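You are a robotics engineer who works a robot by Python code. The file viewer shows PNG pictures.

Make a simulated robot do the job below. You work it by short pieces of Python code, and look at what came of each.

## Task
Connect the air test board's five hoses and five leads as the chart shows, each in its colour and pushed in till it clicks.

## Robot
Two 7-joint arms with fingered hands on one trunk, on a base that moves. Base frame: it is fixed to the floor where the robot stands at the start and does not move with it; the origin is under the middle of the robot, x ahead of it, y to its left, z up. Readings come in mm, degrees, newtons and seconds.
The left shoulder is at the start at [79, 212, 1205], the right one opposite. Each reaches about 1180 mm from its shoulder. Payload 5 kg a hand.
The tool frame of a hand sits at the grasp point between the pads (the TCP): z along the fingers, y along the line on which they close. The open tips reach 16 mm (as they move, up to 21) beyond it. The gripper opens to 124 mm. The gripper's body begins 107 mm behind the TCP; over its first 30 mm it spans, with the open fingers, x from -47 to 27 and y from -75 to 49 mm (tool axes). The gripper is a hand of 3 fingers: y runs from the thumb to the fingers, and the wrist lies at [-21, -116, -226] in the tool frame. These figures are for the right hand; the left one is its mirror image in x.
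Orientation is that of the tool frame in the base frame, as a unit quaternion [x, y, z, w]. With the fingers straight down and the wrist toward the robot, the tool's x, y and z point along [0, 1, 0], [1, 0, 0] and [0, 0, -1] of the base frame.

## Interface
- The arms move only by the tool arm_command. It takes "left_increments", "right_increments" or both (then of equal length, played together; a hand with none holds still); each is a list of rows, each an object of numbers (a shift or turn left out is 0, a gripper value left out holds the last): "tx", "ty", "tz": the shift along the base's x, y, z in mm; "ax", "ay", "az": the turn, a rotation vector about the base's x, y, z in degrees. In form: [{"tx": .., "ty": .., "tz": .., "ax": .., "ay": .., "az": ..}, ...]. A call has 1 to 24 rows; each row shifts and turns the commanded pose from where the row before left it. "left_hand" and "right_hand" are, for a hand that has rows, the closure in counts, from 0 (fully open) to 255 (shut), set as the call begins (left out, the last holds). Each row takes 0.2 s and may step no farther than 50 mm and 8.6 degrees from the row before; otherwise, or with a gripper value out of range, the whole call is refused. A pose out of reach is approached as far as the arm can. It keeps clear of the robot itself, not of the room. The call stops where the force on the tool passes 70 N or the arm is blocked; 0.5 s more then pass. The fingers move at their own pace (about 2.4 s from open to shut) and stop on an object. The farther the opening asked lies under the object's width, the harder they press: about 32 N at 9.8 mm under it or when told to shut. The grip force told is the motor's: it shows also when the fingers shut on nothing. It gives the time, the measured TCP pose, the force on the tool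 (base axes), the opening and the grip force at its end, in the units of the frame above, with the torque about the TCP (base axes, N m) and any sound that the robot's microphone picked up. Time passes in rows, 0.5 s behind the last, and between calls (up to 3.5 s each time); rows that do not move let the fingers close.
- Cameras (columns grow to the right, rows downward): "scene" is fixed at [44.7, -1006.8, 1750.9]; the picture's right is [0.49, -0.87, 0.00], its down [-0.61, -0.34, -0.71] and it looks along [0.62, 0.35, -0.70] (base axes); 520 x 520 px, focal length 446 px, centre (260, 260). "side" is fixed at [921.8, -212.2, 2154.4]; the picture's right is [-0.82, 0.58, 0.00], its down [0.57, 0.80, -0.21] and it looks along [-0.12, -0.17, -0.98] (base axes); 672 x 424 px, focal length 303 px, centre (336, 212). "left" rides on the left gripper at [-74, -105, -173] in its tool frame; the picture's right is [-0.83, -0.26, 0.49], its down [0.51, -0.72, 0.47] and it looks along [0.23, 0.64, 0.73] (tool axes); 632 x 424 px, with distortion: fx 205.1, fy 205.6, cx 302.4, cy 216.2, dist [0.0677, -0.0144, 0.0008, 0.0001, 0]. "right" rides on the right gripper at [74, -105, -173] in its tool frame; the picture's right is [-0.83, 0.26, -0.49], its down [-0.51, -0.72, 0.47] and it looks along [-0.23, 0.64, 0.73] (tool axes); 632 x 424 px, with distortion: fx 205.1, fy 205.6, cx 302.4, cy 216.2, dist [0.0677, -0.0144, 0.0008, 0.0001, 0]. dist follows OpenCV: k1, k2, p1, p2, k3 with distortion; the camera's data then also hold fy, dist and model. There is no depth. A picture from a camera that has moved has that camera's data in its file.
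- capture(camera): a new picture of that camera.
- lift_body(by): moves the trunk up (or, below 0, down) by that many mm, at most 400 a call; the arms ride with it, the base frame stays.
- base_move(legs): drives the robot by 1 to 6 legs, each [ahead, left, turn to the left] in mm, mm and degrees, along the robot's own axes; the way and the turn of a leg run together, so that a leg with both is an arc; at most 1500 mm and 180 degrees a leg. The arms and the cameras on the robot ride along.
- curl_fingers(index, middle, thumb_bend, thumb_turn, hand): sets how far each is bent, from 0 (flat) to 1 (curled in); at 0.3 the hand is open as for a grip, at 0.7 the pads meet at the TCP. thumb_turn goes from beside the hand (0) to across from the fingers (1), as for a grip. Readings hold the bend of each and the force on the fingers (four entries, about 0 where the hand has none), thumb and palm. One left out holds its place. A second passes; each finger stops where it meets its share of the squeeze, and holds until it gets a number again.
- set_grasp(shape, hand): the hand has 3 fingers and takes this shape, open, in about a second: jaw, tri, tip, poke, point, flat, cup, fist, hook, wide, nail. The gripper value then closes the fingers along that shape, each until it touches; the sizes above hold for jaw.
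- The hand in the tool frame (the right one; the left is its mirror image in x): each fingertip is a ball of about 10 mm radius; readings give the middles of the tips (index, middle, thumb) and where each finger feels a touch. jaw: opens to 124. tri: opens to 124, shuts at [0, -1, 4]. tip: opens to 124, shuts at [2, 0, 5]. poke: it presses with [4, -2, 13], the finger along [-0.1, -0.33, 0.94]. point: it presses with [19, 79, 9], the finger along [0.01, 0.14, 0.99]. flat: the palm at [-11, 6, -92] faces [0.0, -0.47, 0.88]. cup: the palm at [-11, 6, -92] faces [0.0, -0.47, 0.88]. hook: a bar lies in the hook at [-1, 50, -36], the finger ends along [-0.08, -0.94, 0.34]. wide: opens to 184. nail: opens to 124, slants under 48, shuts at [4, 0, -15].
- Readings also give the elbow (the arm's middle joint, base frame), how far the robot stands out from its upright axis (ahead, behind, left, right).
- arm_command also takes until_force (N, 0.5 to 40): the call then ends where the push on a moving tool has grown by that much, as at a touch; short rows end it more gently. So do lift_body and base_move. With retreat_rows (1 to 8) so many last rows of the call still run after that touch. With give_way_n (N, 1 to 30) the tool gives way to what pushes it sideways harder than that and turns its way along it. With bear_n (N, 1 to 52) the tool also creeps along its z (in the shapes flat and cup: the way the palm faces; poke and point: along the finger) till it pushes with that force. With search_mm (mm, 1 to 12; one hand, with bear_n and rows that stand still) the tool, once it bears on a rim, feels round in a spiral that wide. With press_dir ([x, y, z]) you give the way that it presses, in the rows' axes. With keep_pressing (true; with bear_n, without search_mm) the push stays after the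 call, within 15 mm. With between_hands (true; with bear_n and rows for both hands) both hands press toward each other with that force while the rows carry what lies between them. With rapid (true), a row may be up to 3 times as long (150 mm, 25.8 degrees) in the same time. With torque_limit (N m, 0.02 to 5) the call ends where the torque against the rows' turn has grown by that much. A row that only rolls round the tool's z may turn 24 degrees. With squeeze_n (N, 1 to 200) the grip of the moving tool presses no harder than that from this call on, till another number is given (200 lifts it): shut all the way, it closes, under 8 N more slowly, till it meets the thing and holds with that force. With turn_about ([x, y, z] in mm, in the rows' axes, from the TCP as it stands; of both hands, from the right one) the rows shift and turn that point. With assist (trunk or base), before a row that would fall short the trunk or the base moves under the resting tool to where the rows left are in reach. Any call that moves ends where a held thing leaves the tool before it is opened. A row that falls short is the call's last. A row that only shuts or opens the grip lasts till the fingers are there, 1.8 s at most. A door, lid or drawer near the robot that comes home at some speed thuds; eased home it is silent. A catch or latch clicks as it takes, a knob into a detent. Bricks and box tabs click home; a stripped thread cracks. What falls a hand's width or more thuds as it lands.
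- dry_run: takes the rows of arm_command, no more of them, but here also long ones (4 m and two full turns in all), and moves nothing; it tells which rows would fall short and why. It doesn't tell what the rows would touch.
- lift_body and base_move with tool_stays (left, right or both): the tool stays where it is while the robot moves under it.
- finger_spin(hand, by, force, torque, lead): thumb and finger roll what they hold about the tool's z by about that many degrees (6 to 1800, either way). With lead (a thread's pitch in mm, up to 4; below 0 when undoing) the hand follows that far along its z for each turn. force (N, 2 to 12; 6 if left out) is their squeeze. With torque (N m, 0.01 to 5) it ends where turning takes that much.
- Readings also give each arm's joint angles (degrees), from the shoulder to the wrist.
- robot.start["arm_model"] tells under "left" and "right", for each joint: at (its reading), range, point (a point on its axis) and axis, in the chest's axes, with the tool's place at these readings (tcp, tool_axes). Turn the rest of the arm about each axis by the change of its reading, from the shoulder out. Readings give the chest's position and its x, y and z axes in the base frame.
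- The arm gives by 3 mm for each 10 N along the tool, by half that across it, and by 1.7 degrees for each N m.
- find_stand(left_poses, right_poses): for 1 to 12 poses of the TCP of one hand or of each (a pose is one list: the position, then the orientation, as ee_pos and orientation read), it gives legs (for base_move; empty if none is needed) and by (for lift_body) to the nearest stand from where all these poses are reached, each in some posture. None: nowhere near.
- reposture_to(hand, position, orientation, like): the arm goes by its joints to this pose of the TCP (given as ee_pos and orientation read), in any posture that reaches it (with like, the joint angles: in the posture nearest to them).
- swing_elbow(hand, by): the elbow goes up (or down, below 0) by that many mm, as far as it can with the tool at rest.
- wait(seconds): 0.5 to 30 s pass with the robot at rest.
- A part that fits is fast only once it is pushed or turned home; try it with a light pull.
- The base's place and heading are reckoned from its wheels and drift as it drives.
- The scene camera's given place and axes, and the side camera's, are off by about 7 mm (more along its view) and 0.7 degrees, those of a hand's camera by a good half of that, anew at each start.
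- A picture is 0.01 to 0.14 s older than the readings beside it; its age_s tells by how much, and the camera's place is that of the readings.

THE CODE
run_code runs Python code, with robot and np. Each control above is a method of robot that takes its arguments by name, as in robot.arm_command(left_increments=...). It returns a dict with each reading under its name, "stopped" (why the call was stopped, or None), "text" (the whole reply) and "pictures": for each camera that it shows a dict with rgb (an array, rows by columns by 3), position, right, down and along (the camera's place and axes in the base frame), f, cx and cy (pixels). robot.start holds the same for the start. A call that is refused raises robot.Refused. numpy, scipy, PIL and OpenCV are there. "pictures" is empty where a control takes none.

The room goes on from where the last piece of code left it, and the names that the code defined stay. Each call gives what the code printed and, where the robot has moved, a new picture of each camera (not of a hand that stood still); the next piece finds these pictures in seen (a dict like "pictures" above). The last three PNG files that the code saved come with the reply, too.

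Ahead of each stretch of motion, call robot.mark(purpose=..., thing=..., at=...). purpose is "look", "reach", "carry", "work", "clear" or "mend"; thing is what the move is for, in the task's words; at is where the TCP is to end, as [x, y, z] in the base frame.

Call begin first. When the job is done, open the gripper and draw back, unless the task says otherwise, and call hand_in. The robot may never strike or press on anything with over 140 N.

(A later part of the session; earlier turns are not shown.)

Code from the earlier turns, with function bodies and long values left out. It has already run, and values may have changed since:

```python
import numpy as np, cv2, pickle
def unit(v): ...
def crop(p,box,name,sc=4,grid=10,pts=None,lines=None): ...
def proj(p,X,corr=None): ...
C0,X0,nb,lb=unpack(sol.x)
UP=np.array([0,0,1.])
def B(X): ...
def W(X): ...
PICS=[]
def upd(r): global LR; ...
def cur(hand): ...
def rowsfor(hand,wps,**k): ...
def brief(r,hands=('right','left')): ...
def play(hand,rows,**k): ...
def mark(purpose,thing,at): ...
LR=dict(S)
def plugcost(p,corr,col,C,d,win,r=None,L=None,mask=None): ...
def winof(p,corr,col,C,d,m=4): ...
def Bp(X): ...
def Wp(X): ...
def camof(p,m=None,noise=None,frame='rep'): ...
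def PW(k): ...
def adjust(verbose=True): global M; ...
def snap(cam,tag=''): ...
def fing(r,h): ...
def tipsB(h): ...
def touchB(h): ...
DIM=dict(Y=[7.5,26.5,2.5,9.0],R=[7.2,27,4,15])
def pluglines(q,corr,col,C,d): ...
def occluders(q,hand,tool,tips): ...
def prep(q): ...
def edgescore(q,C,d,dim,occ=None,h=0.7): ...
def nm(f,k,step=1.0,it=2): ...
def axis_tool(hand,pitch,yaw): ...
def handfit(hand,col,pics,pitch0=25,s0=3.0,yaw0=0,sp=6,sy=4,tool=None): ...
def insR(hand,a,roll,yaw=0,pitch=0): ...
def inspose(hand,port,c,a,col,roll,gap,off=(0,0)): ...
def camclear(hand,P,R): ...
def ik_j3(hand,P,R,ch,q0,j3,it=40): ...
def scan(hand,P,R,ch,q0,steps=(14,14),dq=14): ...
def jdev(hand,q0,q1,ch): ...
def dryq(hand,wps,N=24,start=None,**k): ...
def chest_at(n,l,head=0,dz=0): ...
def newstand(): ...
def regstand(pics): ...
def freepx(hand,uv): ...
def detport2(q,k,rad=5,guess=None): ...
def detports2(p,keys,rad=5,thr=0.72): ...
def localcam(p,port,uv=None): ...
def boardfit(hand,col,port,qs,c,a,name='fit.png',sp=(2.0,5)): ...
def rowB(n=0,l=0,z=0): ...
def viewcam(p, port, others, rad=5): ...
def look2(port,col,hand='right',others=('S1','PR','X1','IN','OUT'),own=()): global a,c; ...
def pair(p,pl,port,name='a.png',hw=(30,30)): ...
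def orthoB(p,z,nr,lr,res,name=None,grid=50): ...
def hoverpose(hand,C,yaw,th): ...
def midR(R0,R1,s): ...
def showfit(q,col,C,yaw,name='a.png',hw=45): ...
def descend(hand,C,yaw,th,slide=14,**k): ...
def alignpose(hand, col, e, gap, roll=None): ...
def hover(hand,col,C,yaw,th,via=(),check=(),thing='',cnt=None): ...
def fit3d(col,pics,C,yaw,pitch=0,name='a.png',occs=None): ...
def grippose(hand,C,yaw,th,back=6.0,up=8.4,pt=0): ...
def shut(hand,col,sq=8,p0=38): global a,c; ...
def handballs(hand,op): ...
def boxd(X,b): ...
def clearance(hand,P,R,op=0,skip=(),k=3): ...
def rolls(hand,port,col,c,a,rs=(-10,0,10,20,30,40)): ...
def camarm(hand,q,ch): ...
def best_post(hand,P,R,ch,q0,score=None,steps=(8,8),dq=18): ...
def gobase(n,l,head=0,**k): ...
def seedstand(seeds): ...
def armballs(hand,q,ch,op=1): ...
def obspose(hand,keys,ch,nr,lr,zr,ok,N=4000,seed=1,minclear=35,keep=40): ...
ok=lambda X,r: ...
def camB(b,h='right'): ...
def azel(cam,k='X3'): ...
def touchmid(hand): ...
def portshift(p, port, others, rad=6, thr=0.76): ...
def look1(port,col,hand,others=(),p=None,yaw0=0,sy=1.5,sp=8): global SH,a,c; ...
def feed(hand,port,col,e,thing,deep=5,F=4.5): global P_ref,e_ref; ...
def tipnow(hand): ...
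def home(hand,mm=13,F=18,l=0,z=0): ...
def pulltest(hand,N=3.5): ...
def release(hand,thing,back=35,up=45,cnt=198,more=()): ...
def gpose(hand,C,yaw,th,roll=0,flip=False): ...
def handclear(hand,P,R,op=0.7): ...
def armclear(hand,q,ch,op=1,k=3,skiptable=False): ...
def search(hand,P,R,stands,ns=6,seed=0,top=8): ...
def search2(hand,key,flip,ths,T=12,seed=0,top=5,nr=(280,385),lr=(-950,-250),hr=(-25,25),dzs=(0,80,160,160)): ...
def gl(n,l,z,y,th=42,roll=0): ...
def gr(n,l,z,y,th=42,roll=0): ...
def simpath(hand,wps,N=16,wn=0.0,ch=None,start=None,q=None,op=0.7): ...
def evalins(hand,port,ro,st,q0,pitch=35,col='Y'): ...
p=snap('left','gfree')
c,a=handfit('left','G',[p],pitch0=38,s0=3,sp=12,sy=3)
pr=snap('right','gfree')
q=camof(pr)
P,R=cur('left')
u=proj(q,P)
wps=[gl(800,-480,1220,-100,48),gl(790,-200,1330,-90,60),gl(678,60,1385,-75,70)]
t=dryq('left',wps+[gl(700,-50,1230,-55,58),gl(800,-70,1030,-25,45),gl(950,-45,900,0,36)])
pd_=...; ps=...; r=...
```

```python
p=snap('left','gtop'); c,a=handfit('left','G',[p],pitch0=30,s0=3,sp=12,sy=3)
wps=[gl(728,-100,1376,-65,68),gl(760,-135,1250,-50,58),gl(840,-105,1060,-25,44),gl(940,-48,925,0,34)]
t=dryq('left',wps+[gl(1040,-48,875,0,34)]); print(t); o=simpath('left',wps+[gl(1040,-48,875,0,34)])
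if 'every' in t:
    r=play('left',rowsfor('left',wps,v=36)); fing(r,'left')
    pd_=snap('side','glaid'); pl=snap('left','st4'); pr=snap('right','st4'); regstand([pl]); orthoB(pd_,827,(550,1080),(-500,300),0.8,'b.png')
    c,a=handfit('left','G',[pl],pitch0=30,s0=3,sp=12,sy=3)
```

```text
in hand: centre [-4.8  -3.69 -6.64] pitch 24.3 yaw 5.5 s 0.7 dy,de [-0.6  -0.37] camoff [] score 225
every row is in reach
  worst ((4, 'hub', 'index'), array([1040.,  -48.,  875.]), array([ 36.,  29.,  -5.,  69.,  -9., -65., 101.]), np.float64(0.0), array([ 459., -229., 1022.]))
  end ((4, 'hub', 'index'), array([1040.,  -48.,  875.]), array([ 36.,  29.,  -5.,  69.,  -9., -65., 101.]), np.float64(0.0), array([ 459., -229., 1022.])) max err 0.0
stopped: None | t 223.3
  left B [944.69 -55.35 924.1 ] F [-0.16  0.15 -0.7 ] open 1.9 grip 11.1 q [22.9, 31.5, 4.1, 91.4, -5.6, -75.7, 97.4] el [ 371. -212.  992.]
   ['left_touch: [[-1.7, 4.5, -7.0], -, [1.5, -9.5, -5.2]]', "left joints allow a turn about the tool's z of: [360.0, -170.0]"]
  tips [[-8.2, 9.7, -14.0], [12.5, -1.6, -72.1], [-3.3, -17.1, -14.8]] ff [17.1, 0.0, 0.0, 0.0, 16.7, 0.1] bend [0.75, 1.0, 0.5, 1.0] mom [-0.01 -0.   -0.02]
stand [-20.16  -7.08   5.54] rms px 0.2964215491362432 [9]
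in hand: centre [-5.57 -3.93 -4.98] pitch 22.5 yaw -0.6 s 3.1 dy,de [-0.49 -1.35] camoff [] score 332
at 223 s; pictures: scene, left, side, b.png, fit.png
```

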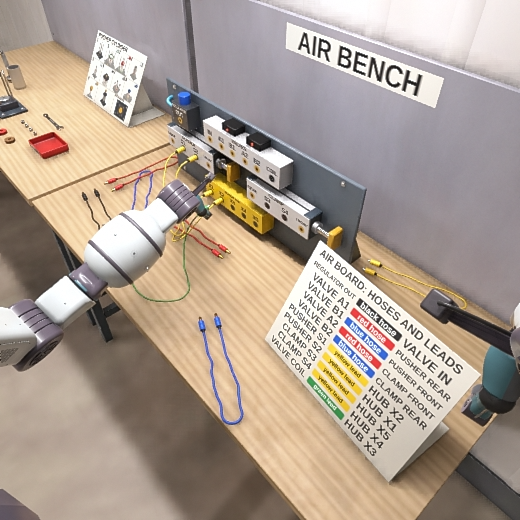

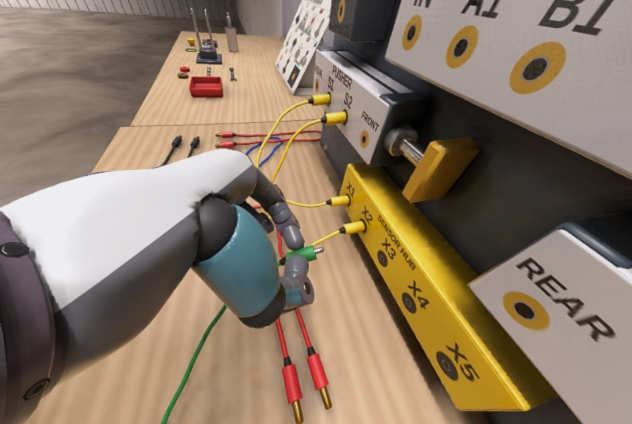

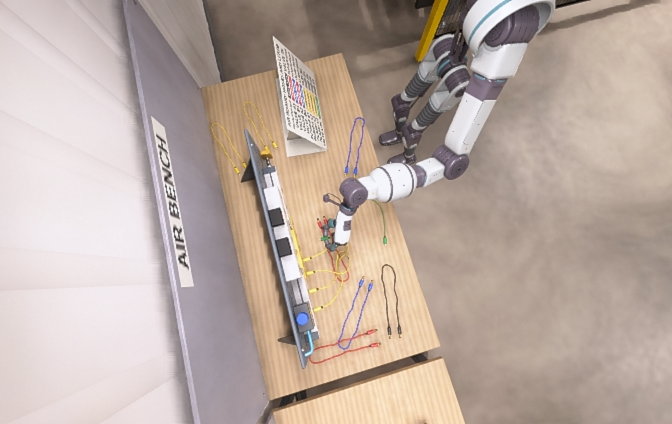

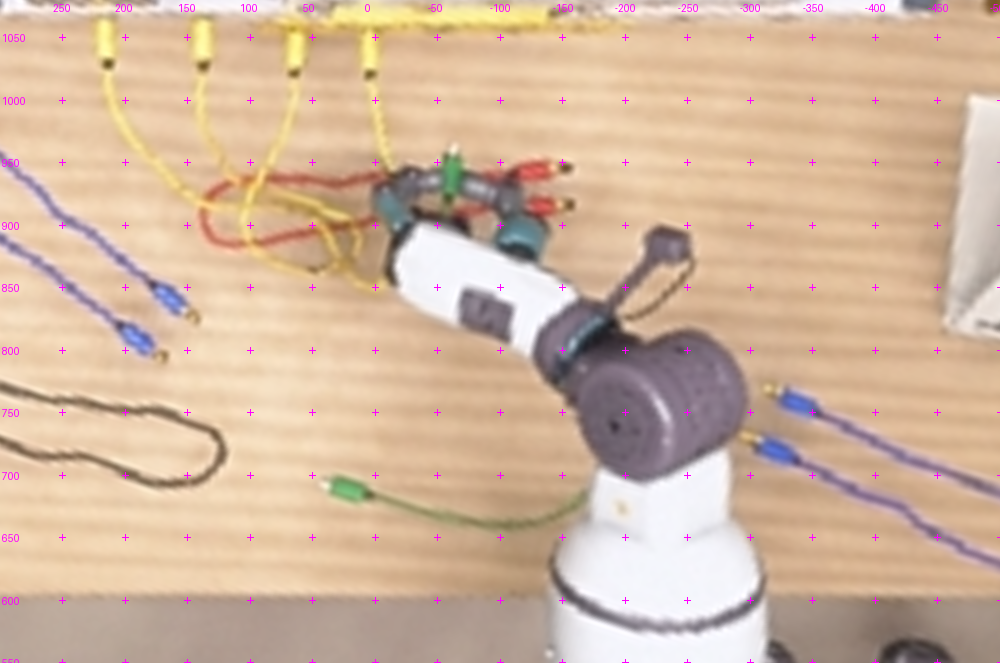

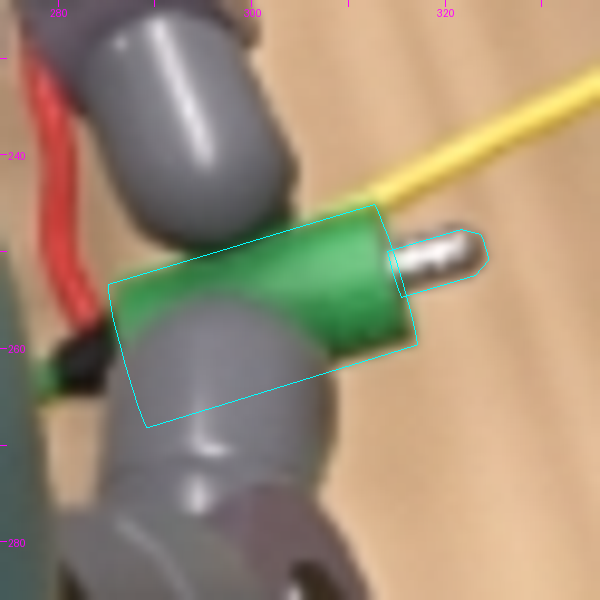

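```python
adjust(); 
def inspose2(hand,port,c,a,col,roll,gap,up=0):
    R=insR(hand,a,roll,pitch=-up); tip=c+a*(DIM[col][1]/2+DIM[col][3])
    return PW(port)-gap*nb-R@tip,R
for up in (6,8,10):
    for ro in (0,-5):
        P_,R_=inspose2('left','X3',c,a,'G',ro,-12,up); print(up,ro,B(R_@a),clearance('left',P_+UP*26*np.sin(np.radians(up)),R_,0,k=4))
Pi,Ri=inspose2('left','X3',c,a,'G',-2,20,8)
wps=[(Pi-nb*20+UP*6,Ri),(Pi,Ri)]; t=dryq('left',wps+[(Pi+nb*35,Ri)]); print(t)
if 'every' in t:
    mark('carry','green lead to hub X3',Pi); r=play('left',rowsfor('left',wps,v=20)); e=look1('X3','G','left',('X4','X5','PF','CR'),sy=2)
```

```text
rms 0.59 he {'left': array([ 0.3 ,  0.6 ,  3.25, -0.06, -0.08, -0.17]), 'right': array([-0.61, -2.08, -0.9 , -0.  ,  0.13, -0.33])} stand {0: array([-19.26,   1.67,   3.31]), 1: array([-19.27,  -2.01,  -0.97]), 2: array([-19.37,  -0.95,  -6.6 ]), 3: array([-19.85,  -4.72,   7.48]), 4: array([-20.  ,  -7.46,   8.51])} z [1081.53  981.47  881.42] [827.91]
   left side view 8 noise [ 0.91  0.05 -0.03  0.05  0.01  0.01] bad [('S2', np.float64(3.6))]
   right preS2b 4 noise [ 0.08  0.2   0.03  0.   -0.03  0.  ] bad []
   right st3 8 noise [-0.16 -0.05 -0.23 -0.03  0.08  0.01] bad []
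   left st3 2 noise [ 0.24  0.25  0.08  0.   -0.02  0.06] bad []
   left hover 6 noise [-0.06 -0.19 -0.43  0.06  0.01 -0.02] bad []
   left st4 9 noise [-0.    0.    0.07 -0.04 -0.02 -0.  ] bad []
6 0 [0.99 0.   0.1 ] [(6.1, 'X2', 'index'), (6.2, 'hub', 'index'), (12.8, 'valves', 'cam'), (34.9, 'clamp', 'cam')]
6 -5 [0.99 0.   0.1 ] [(6.3, 'hub', 'index'), (9.1, 'X2', 'index'), (11.8, 'valves', 'cam'), (26.3, 'clamp', 'cam')]
8 0 [0.99 0.   0.14] [(6.0, 'X2', 'index'), (6.4, 'hub', 'index'), (19.3, 'valves', 'cam'), (38.4, 'clamp', 'cam')]
8 -5 [ 0.99 -0.    0.14] [(6.6, 'hub', 'index'), (9.0, 'X2', 'index'), (17.9, 'valves', 'cam'), (30.2, 'clamp', 'cam')]
10 0 [ 0.98 -0.    0.17] [(5.8, 'X2', 'index'), (6.5, 'hub', 'index'), (25.8, 'valves', 'cam'), (42.2, 'clamp', 'cam')]
10 -5 [0.98 0.   0.17] [(6.7, 'hub', 'index'), (8.9, 'X2', 'index'), (24.0, 'valves', 'cam'), (34.4, 'clamp', 'cam')]
every row is in reach
stopped: None | t 225.2
  left B [1012.06  -48.88  870.4 ] F [-0.03  0.09 -0.5 ] open 2.4 grip 11.6 q [32.8, 28.5, -2.3, 73.7, -11.5, -69.9, 98.5] el [ 442. -236. 1009.]
   ['left_touch: [[-2.3, 4.3, -7.2], -, [2.3, -9.2, -4.5]]', "left joints allow a turn about the tool's z of: [360.0, -120.0]"]
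in hand: centre [-5.22 -3.84 -5.39] pitch 18.3 yaw -0.2 s 3.8 dy,de [-0.52 -1.23] camoff [] score 321
  board shift [-0.7   1.2   0.02] {'X3': [-0.0, 0.2], 'X4': [0.0, -0.1], 'X5': [0.3, 0.1], 'PF': [-0.3, -0.5], 'CR': [-0.1, -0.6]}
  touch mid [ 0.   -2.45 -5.85] tip - port [-19.91  -0.56   1.1 ] aim left 0.2 up 12.2 ray [ 0.22  0.52 -0.82]
at 225 s; pictures: scene, left, side, fit.png
```

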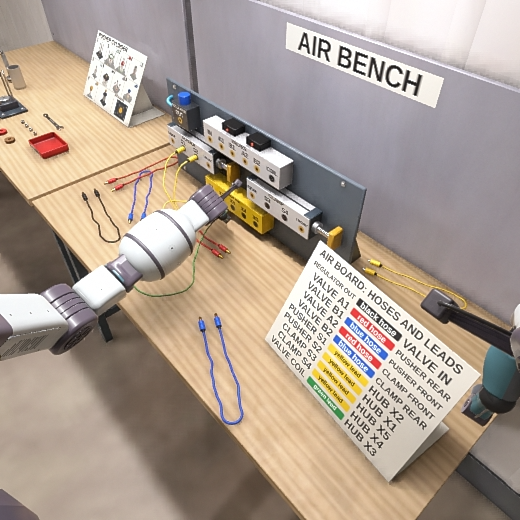

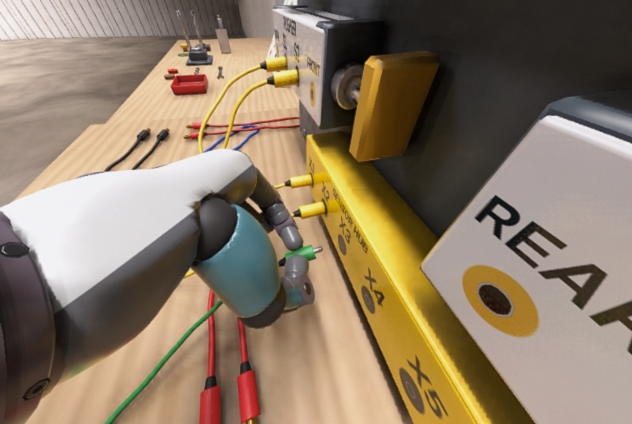

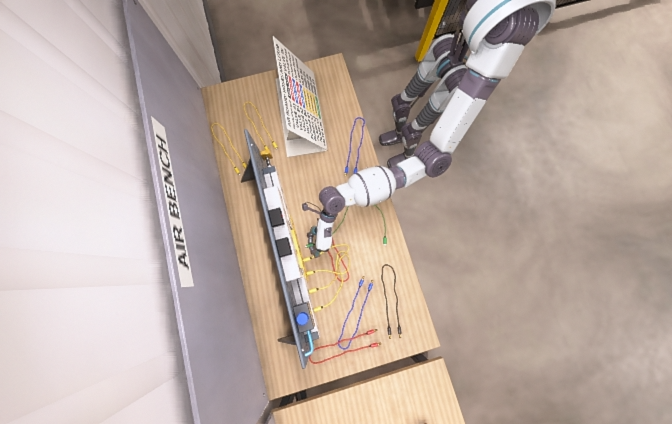

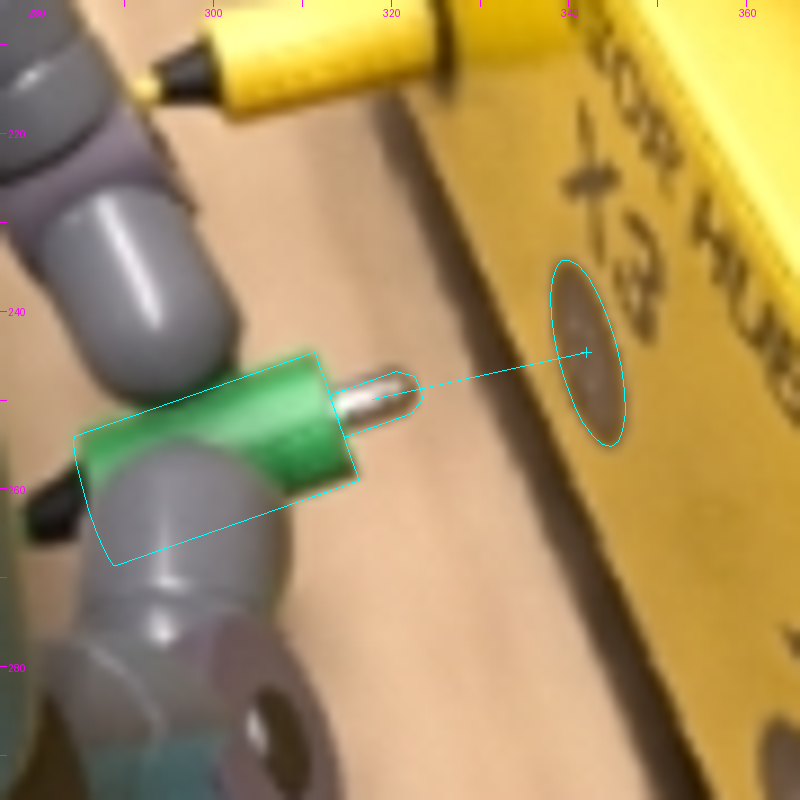

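```python
def near(hand,port,col,roll,gap,up=0,thing=''):
    Pi,Ri=inspose2(hand,port,c,a,col,roll,gap,up); Pi=Pi+SH
    mark('work',thing,Pi+nb*(gap+DIM[col][3])); return play(hand,rowsfor(hand,[(Pi,Ri)],v=6,w=2,ease=False),until_force=6)
r=near('left','X3','G',-2,6,9,'green lead into hub X3'); e=look1('X3','G','left',('X4','X5','PF','CR'),sy=2)
```

```text
stopped: None | t 226.3
  left B [1025.01  -49.38  871.5 ] F [ 0.43  0.58 -1.4 ] open 2.4 grip 12.0 q [36.5, 28.0, -3.6, 69.7, -11.4, -71.7, 96.0] el [ 470. -241. 1021.]
   ['left_touch: [[-2.9, 3.7, -8.4], -, [2.4, -9.7, -5.1]]', "left joints allow a turn about the tool's z of: [90.0, -100.0]"]
in hand: centre [-5.68 -3.86 -5.45] pitch 17.5 yaw 0.8 s 4.2 dy,de [-0.62 -1.08] camoff [] score 260
  board shift [-0.29  0.09 -0.04] {'X3': [0.0, 0.4], 'X4': [-0.1, -0.1], 'PF': [-0.3, -0.6], 'CR': [0.1, -0.6]}
  touch mid [-0.25 -3.   -6.75] tip - port [-6.35  0.44  1.33] aim left 1.2 up 9.5 ray [ 0.18  0.52 -0.83]
at 226 s; pictures: scene, left, side, fit.png
```

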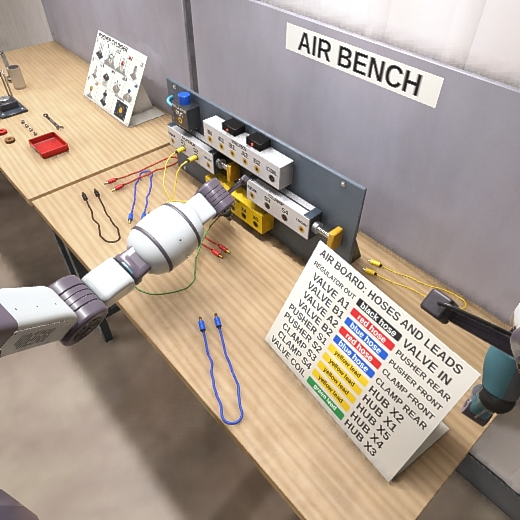

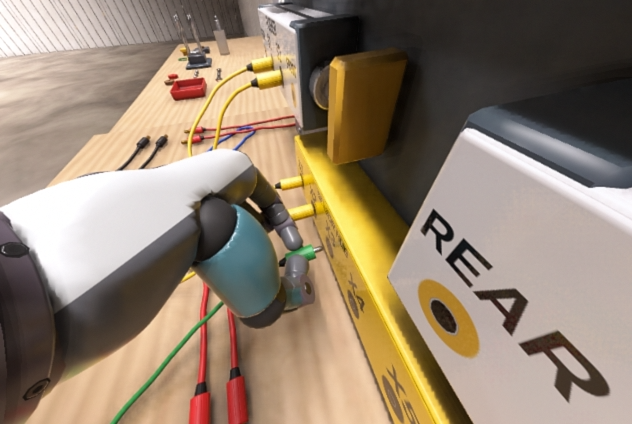

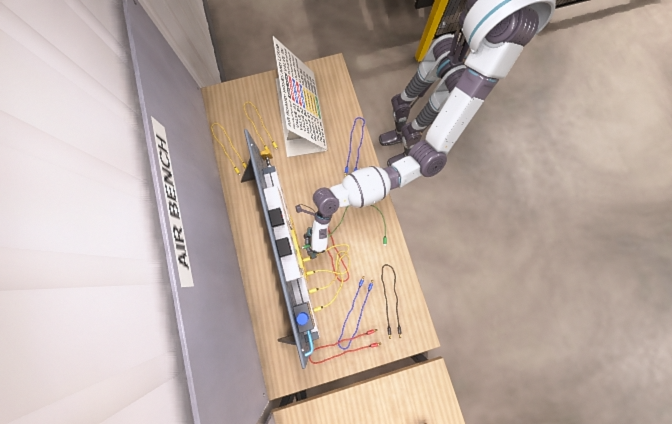

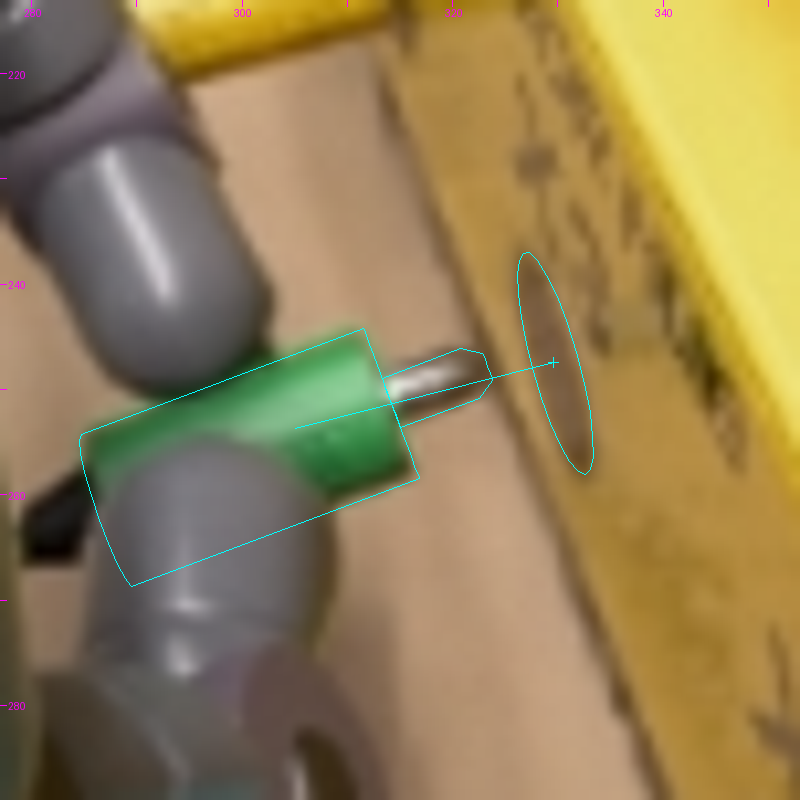

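```python
def feed(hand,port,col,e,thing,deep=5,F=4.5,rise=0):
    global P_ref,e_ref
    P,R=cur(hand); P_ref,e_ref=P.copy(),np.array(e); gap=-e[0]; k=max(1,int(np.ceil((gap-4)/5.0))); m=int(round(deep/1.3))
    rows=[rowB((gap-4)/k,-e[1]/k,-e[2]/k)]*k+[rowB(4/3)]*3+[rowB(deep/m,0,rise/m)]*m
    mark('work',thing,P+W([gap+DIM[col][3],-e[1],-e[2]]))
    r=play(hand,rows,until_force=F); print('  tip at',tipnow(hand)); return r
def peek(hand,port,name='a.png'):
    p=snap(hand,port+'in'); u=proj(camof(p),PW(port)-15*nb); crop(p,(u[0]-35,u[1]-35,u[0]+35,u[1]+35),name,10)
r=feed('left','X3','G',e,'green lead into hub X3',deep=4,rise=0.8); peek('left','X3')
```

```text
stopped: stopped in row 7 (left hand): the force on the tool changed by as much as was asked; the commanded pose now lies on the row's line, as far along as the tool got | t 228.2
  left B [1030.75  -48.46  870.5 ] F [ 0.03 -0.09 -0.4 ] open 2.5 grip 18.1 q [37.5, 27.7, -3.8, 68.3, -11.7, -71.1, 96.0] el [ 478. -240. 1025.]
   ['left_touch: [[-1.0, 4.9, -6.8], -, [1.5, -8.6, -5.6]]', "left joints allow a turn about the tool's z of: [90.0, -90.0]", "stopped in row 7 (left hand): the force on the tool changed by as much as was asked; the commanded pose now lies on the row's line, as far along as the tool got"]
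  tip at [-0.62  1.36  0.33]
at 228 s; pictures: scene, left, side, a.png
```

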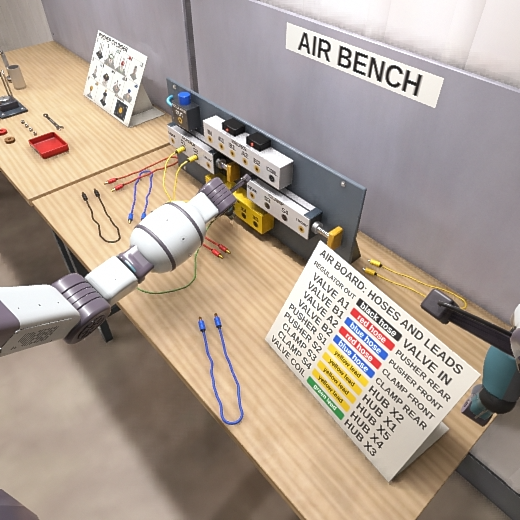

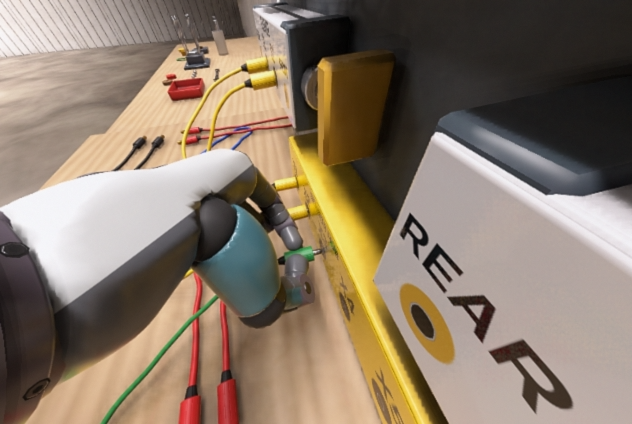

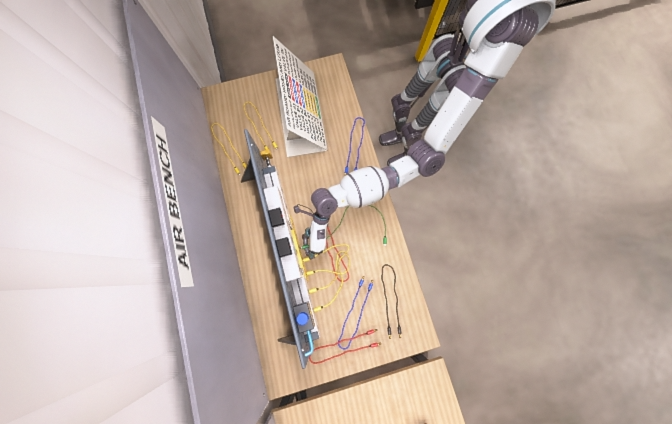

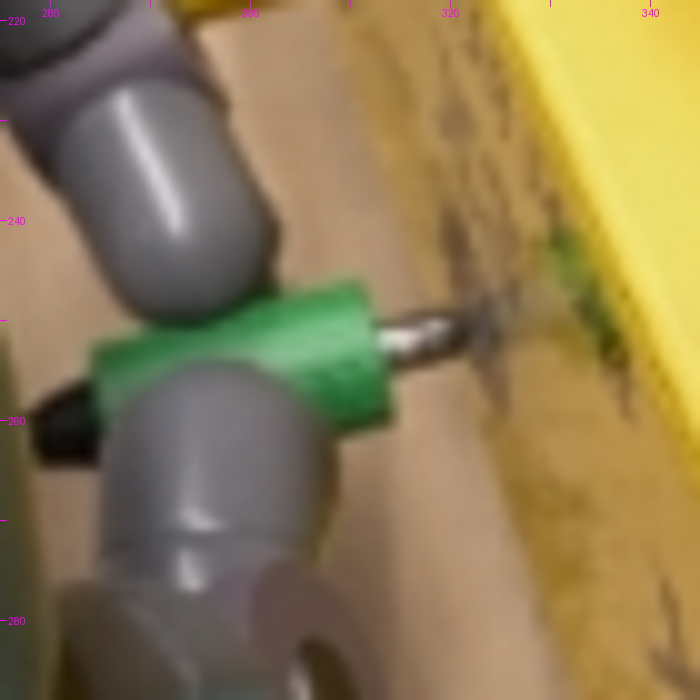

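```python
SH0=SH.copy(); c0_,a0_=c.copy(),a.copy()
p=PICS[-1]; c,a=handfit('left','G',[p],pitch0=22,s0=3,sp=10,sy=3); P,R=cur('left')
tip=P+R@(c+a*22.25); print('tip-port',B(tip-PW('X3')-SH0),'aim',np.degrees(np.arcsin(B(R@a)[1:]))); fing(LR,'left'); print(clearance('left',P,R,0))
q=camof(p); X=PW('X3')+SH0; t=np.arange(25)*2*np.pi/24; u=proj(q,X)
crop(p,(u[0]-22,u[1]-16,u[0]+14,u[1]+16),'a.png',24,lines=pluglines(q,None,'G',P+R@c,R@a)+[proj(q,X+10.5*(np.cos(t)[:,None]*lb+np.sin(t)[:,None]*UP))],pts=[u])
```

```text
in hand: centre [-3.48 -3.62 -5.8 ] pitch 28.4 yaw -1.2 s 1.4 dy,de [-0.44 -1.13] camoff [] score 230
tip-port [-3.68  0.93 -4.76] aim [-0.44 -1.27]
  tips [[-6.6, 10.6, -12.4], [13.1, -1.6, -70.3], [-4.0, -17.5, -16.5]] ff [17.2, 0.0, 0.0, 0.0, 16.7, 0.0] bend [0.75, 1.0, 0.5, 1.0] mom [ 0.02 -0.05  0.01]
[(4.1, 'X2', 'index'), (18.7, 'hub', 'index'), (20.7, 'valves', 'cam')]
at 228 s; pictures: fit.png, a.png
```

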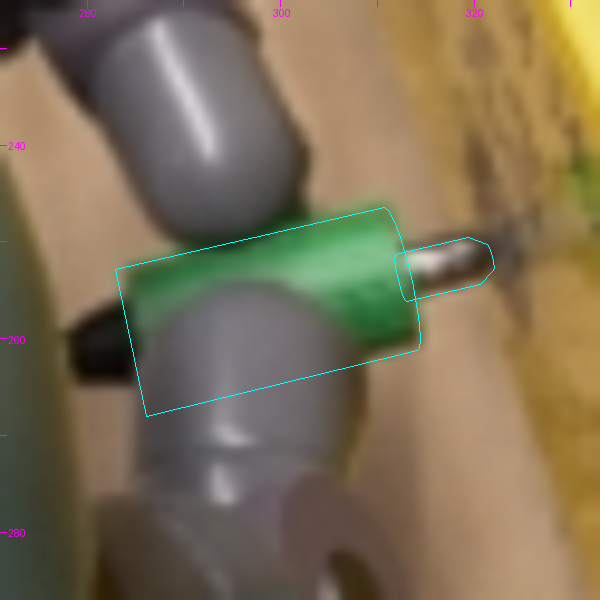

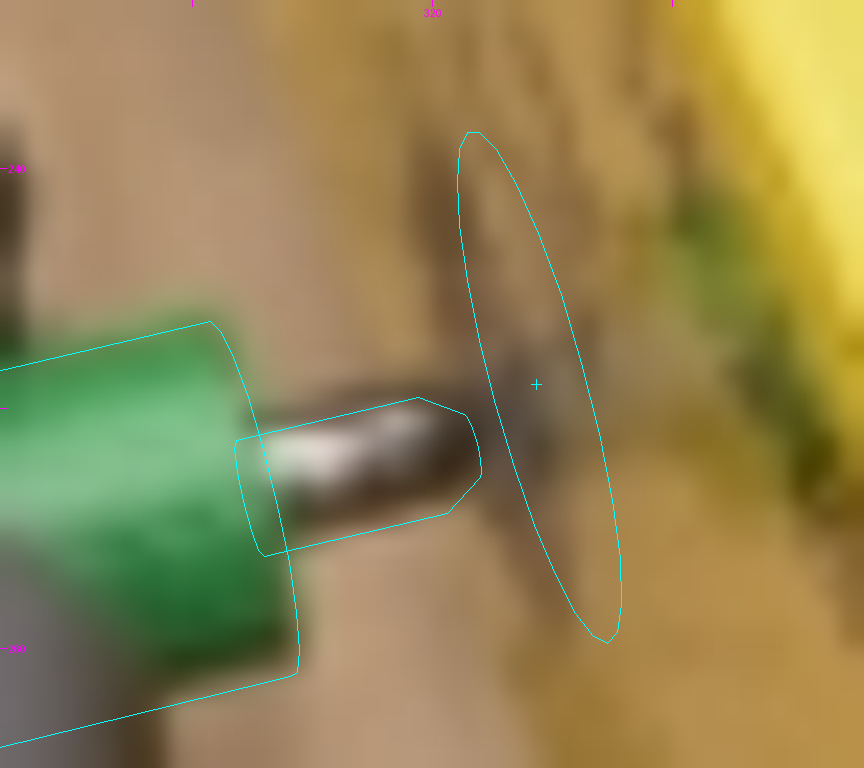

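```python
mark('mend','green lead, tip back on the line of X3',cur('left')[0]+W([-1,-1.3,5.2]))
P0_=cur('left')[0]
r=play('left',[rowB(-1.5,0,0.5),rowB(0,-0.6,2.4),rowB(0.3,-0.7,2.3)]); print('moved',B(cur('left')[0]-P0_))
e=look1('X3','G','left',('X4','PF','CR'),sy=2); fing(LR,'left')
pd_=snap('side','X3'); u=proj(camof(pd_),PW('X3')-20*nb); P,R=cur('left'); crop(pd_,(u[0]-20,u[1]-20,u[0]+20,u[1]+34),'b.png',16,lines=pluglines(camof(pd_),None,'G',P+R@c,R@a)+pluglines(camof(pd_),None,'Y',PW('X2')-15.5*nb,nb)+pluglines(camof(pd_),None,'Y',PW('X1')-15.5*nb,nb))
```

```text
stopped: None | t 229.1
  left B [1030.91  -50.96  874.5 ] F [ 0.55 -0.33 -0.5 ] open 3.0 grip 11.6 q [37.4, 27.7, -3.7, 69.1, -11.7, -71.8, 95.8] el [ 476. -241. 1027.]
   ['left_touch: [[-0.5, 4.9, -6.8], -, [1.1, -9.6, -5.3]]', "left joints allow a turn about the tool's z of: [90.0, -90.0]"]
moved [ 0.16 -2.49  4.  ]
in hand: centre [-3.82 -3.55 -5.61] pitch 27.8 yaw -0.4 s 1.8 dy,de [-0.39 -1.15] camoff [] score 264
  board shift [-0.34  0.69 -0.91] {'X4': [-0.3, -0.1], 'PF': [-0.2, 0.9], 'CR': [0.3, -0.1]}
  touch mid [ 0.3  -2.35 -6.05] tip - port [-1.8  -1.79  0.28] aim left 0.3 up -0.8 ray [ 0.17  0.52 -0.84]
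  tips [[-6.6, 10.6, -12.4], [13.8, -1.8, -72.1], [-4.0, -17.5, -16.5]] ff [11.3, 0.0, 0.0, 0.1, 10.7, 0.0] bend [0.75, 1.0, 0.5, 1.0] mom [-0.    0.03  0.03]
at 229 s; pictures: scene, left, side, fit.png, b.png
```

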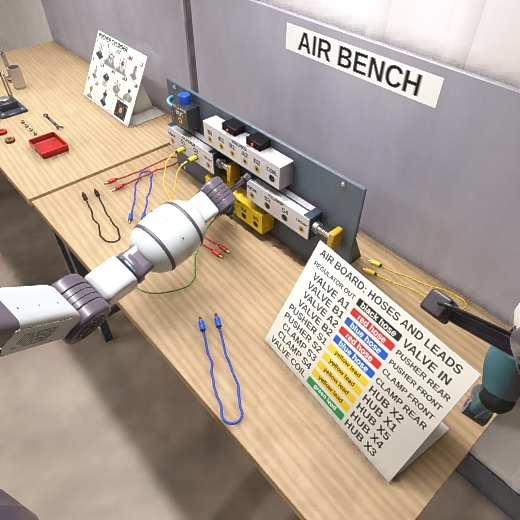

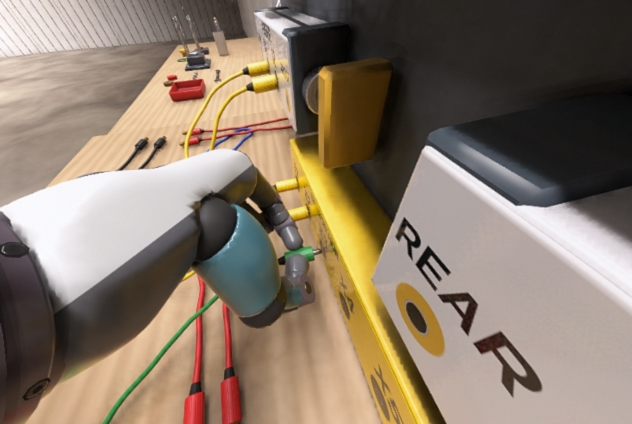

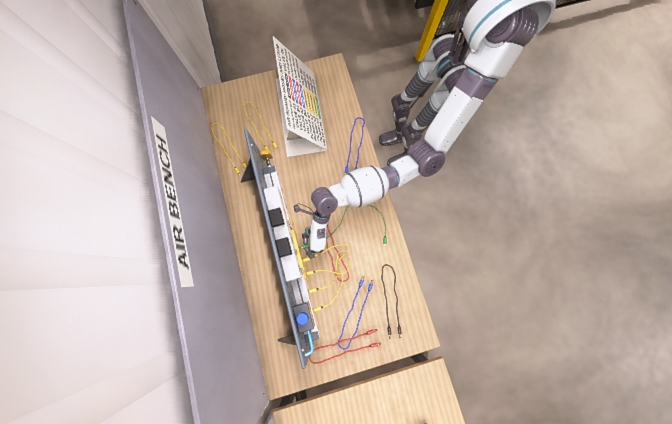

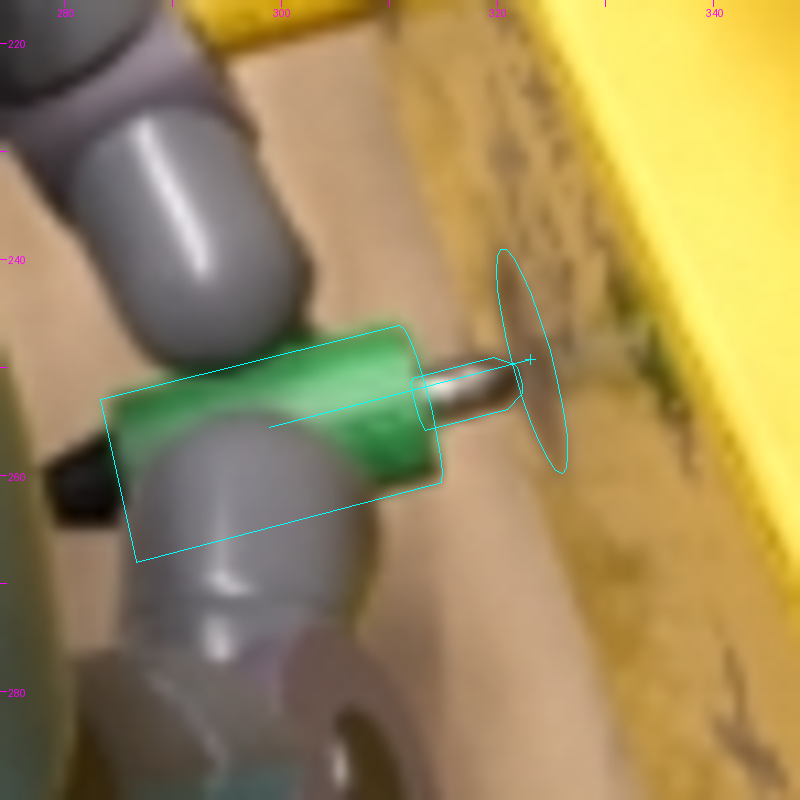

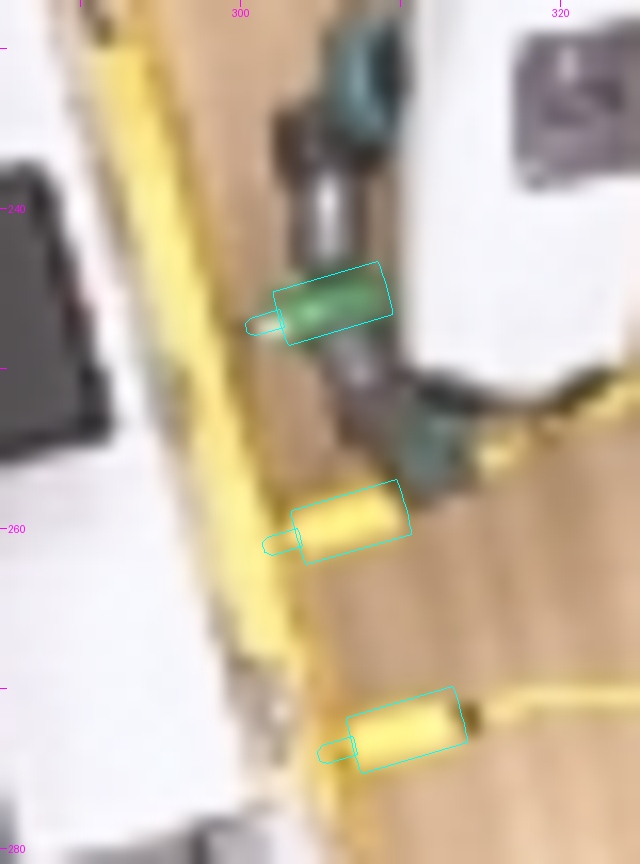

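```python
def avgsnap(cam,k=4,tag='avg'):
    ps_=[robot.capture(camera=cam)['pictures'][cam] for i in range(k-1)]; p=snap(cam,tag)
    p['rgb']=np.clip(np.mean([x['rgb'].astype(float) for x in ps_+[p]],0)+.5,0,255).astype(np.uint8); return p
def topfit(q,col,C,d):
    prep(q); x,s=nm(lambda x:-edgescore(q,C+x[0]*lb+x[1]*nb,d,DIM[col],None,0.6)+0.02*x[1]**2,2,1.0,2)
    win=winof(q,None,col,C,d,2); x2,s2=nm(lambda x:100*plugcost(q,None,col,C+x[0]*lb+x[1]*nb,d,win,7.5,27),2,1.0,2)
    return x,x2
pd_=avgsnap('side'); q=camof(pd_); P,R=cur('left')
for k in ('X1','X2','S2','S1'): print(k,topfit(q,'Y',PW(k)-15.5*nb,nb))
C_=P+R@c; print('green rel. port',B(C_-PW('X3')),topfit(q,'G',C_+lb*(-B(C_-PW('X3'))[1]),R@a))
```

```text
X1 (array([0.33, 0.78]), array([-0.26, 23.68]))
X2 (array([-1.1 , -0.92]), array([-4.06,  8.85]))
S2 (array([-0.31, -3.05]), array([-0.32, -6.59]))
S1 (array([2.15, 3.91]), array([-3.74, -5.08]))
green rel. port [-25.64  -1.22  -0.3 ] (array([ 1.25, -2.44]), array([-0.92,  0.2 ]))
at 229 s; pictures: none, as the robot has not moved
```

```python
P_ref,e_ref=cur('left')[0].copy(),e.copy()
mark('work','green lead into hub X3',P_ref+W([13,1.4,0.5]))
r=play('left',[rowB(0,1.2,0.7),rowB(0)]+[rowB(1.0)]*7,until_force=3.5); print('tip at',tipnow('left')); fing(r,'left'); peek('left','X3')
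```

```text
stopped: stopped in row 8 (left hand): the force on the tool changed by as much as was asked; the commanded pose now lies on the row's line, as far along as the tool got | t 231.3
  left B [1035.03  -48.82  876.4 ] F [0.25 1.37 0.7 ] open 3.2 grip 19.7 q [38.1, 27.6, -3.7, 68.2, -11.9, -71.4, 95.7] el [ 480. -238. 1025.]
   ['left_touch: [[-1.8, 5.1, -7.5], -, [1.9, -9.2, -6.0]]', "left joints allow a turn about the tool's z of: [90.0, -90.0]", "stopped in row 8 (left hand): the force on the tool changed by as much as was asked; the commanded pose now lies on the row's line, as far along as the tool got"]
tip at [2.31 0.34 2.18]
  tips [[-5.7, 10.6, -14.1], [13.5, -1.8, -70.5], [-2.4, -16.1, -16.5]] ff [17.6, 0.0, 0.0, 0.0, 15.5, 0.0] bend [0.75, 1.0, 0.5, 1.0] mom [-0.03 -0.01  0.04]
at 231 s; pictures: scene, left, side, a.png
```

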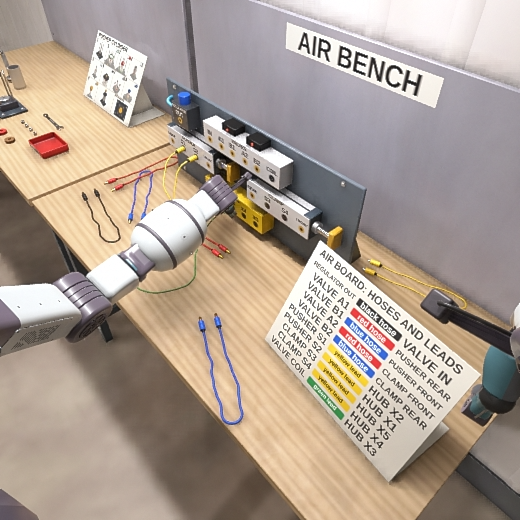

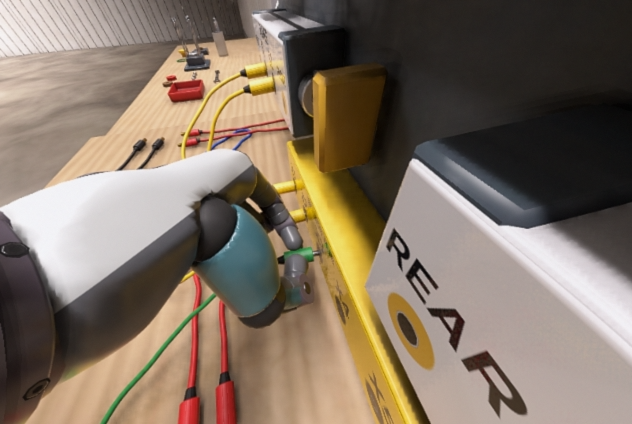

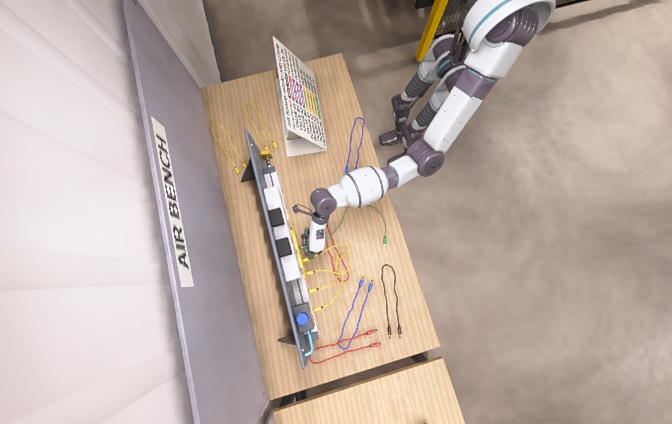

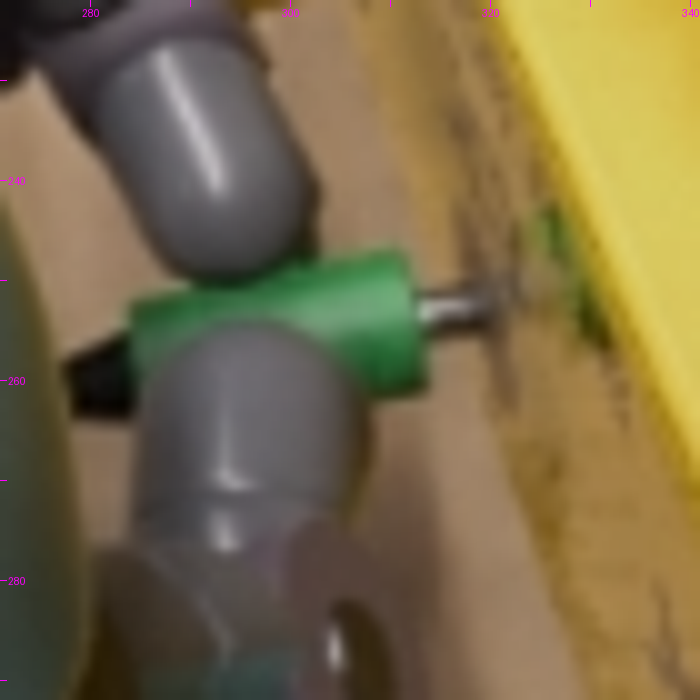

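```python
def home(hand,mm=13,F=18,l=0,z=0):
    n=int(round(mm/1.2)); k=min(4,n); r=play(hand,[rowB(1.2,l/k,z/k)]*k+[rowB(1.2)]*(n-k),until_force=F,squeeze_n=200,**{hand+'_hand':255}); print('  tip at',tipnow(hand)); fing(r,hand); return 'heard: snap' in r['text']
print(home('left',14,17,l=0,z=-2.6)); peek('left','X3'); print(clearance('left',*cur('left'),0))
```

```text
stopped: stopped in row 7 (left hand): the held thing left the tool; the commanded pose is now the measured one | t 233.0
  left B [1039.15  -49.02  872.8 ] F [-0.03 -0.22  0.1 ] open 0.1 grip 32.3 q [38.8, 27.2, -4.0, 66.7, -12.2, -70.6, 95.8] el [ 486. -244. 1028.]
   ["left joints allow a turn about the tool's z of: [90.0, -80.0]", 'stopped in row 7 (left hand): the held thing left the tool; the commanded pose is now the measured one']
  tip at [ 6.43  0.14 -1.42]
  tips [[-6.4, 4.1, -16.3], [13.5, -1.8, -70.5], [-2.5, -8.3, -17.8]] ff [0.0, 0.0, 0.0, 0.0, 0.0, 0.1] bend [0.77, 1.0, 0.54, 1.0] mom [ 0.01 -0.01  0.04]
False
[(6.0, 'X2', 'index'), (10.2, 'hub', 'index'), (12.6, 'valves', 'cam')]
at 233 s; pictures: scene, left, side, a.png
```

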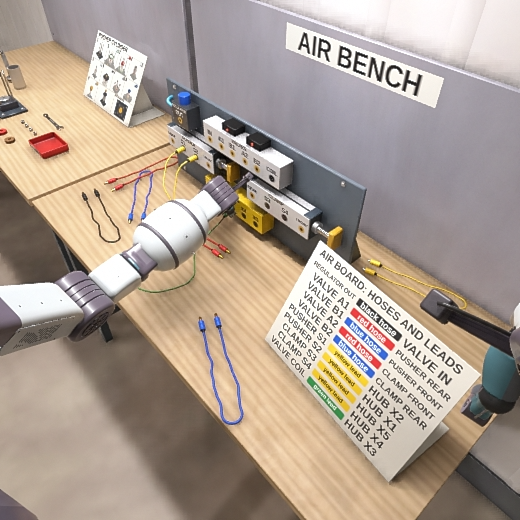

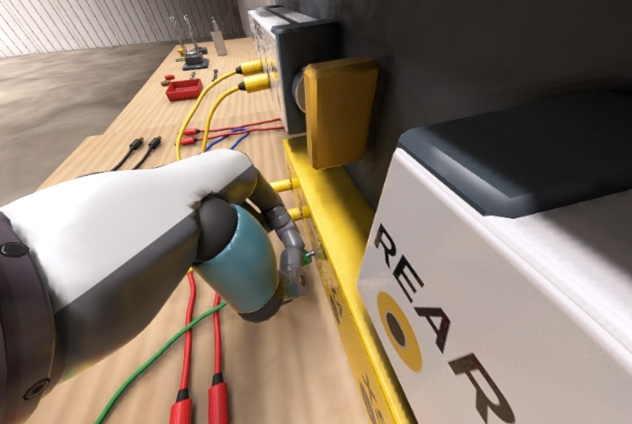

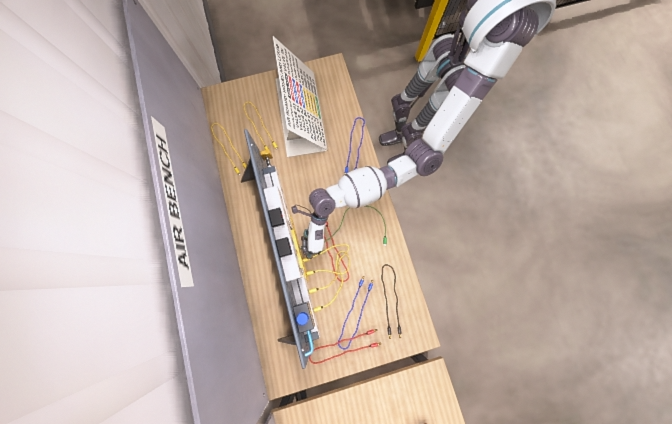

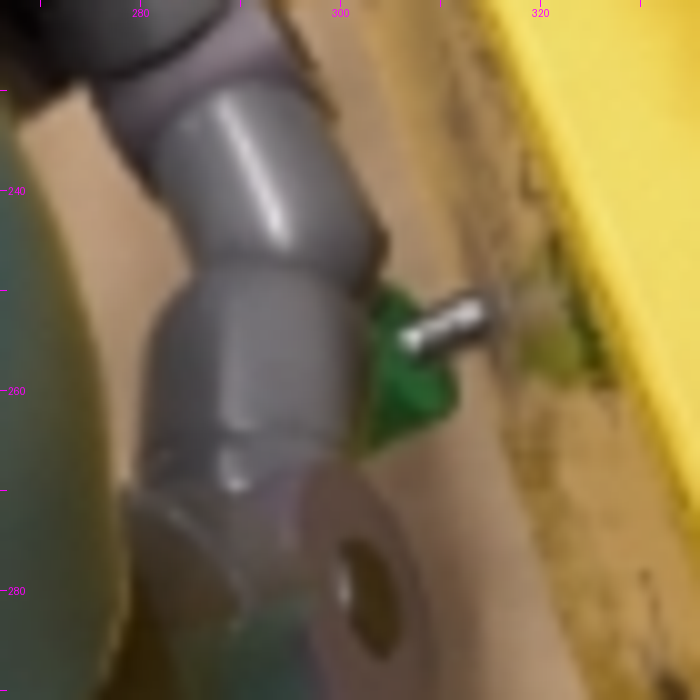

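```python
p=snap('left','gpop'); q=camof(p); pd_=avgsnap('side'); ps=avgsnap('scene')
tip0=PW('X3')-1*nb
best=[]
for up in (20,30,40,50,60):
    d=nb*np.cos(np.radians(up))+UP*np.sin(np.radians(up)); C=tip0-d*22.25; oc=occluders(q,'left',cur('left'),LR['left_fingertips']); prep(q)
    x,s=nm(lambda x:-edgescore(q,C+W(x[:3]),unit(d+lb*0.05*x[3]),DIM['G'],oc)+1.0*(x[:3]**2).sum()+0.5*x[3]**2,4); best.append((s,up,x,C+W(x[:3]),unit(d+lb*0.05*x[3]))); print(up,round(s),x)
s,up,x,C,d=max(best,key=lambda t:t[0]); print(Bp(C),B(d))
u=proj(q,C); crop(p,(u[0]-30,u[1]-30,u[0]+30,u[1]+30),'a.png',13,lines=pluglines(q,None,'G',C,d))
u=proj(camof(ps),C); crop(ps,(u[0]-40,u[1]-30,u[0]+25,u[1]+45),'b.png',12,lines=pluglines(camof(ps),None,'G',C,d))
u=proj(camof(pd_),C); crop(pd_,(u[0]-20,u[1]-30,u[0]+40,u[1]+30),'c.png',13,lines=pluglines(camof(pd_),None,'G',C,d))
print(tipsB('left'))
```

```text
20 123 [-0.28 -0.4  -0.81  1.1 ]
30 134 [-1.16  0.53 -0.18 -0.1 ]
40 113 [-2.65  1.46  0.19  0.77]
50 100 [-3.66  2.25  0.84 -0.68]
60 58 [-1.06 -1.42 -1.13  0.33]
[1028.57  -44.47  870.12] [ 0.87 -0.    0.5 ]
[[1029.9, -37.0, 890.4], [987.6, -44.7, 929.3], [1025.9, -49.5, 889.5]]
at 233 s; pictures: a.png, b.png, c.png
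```

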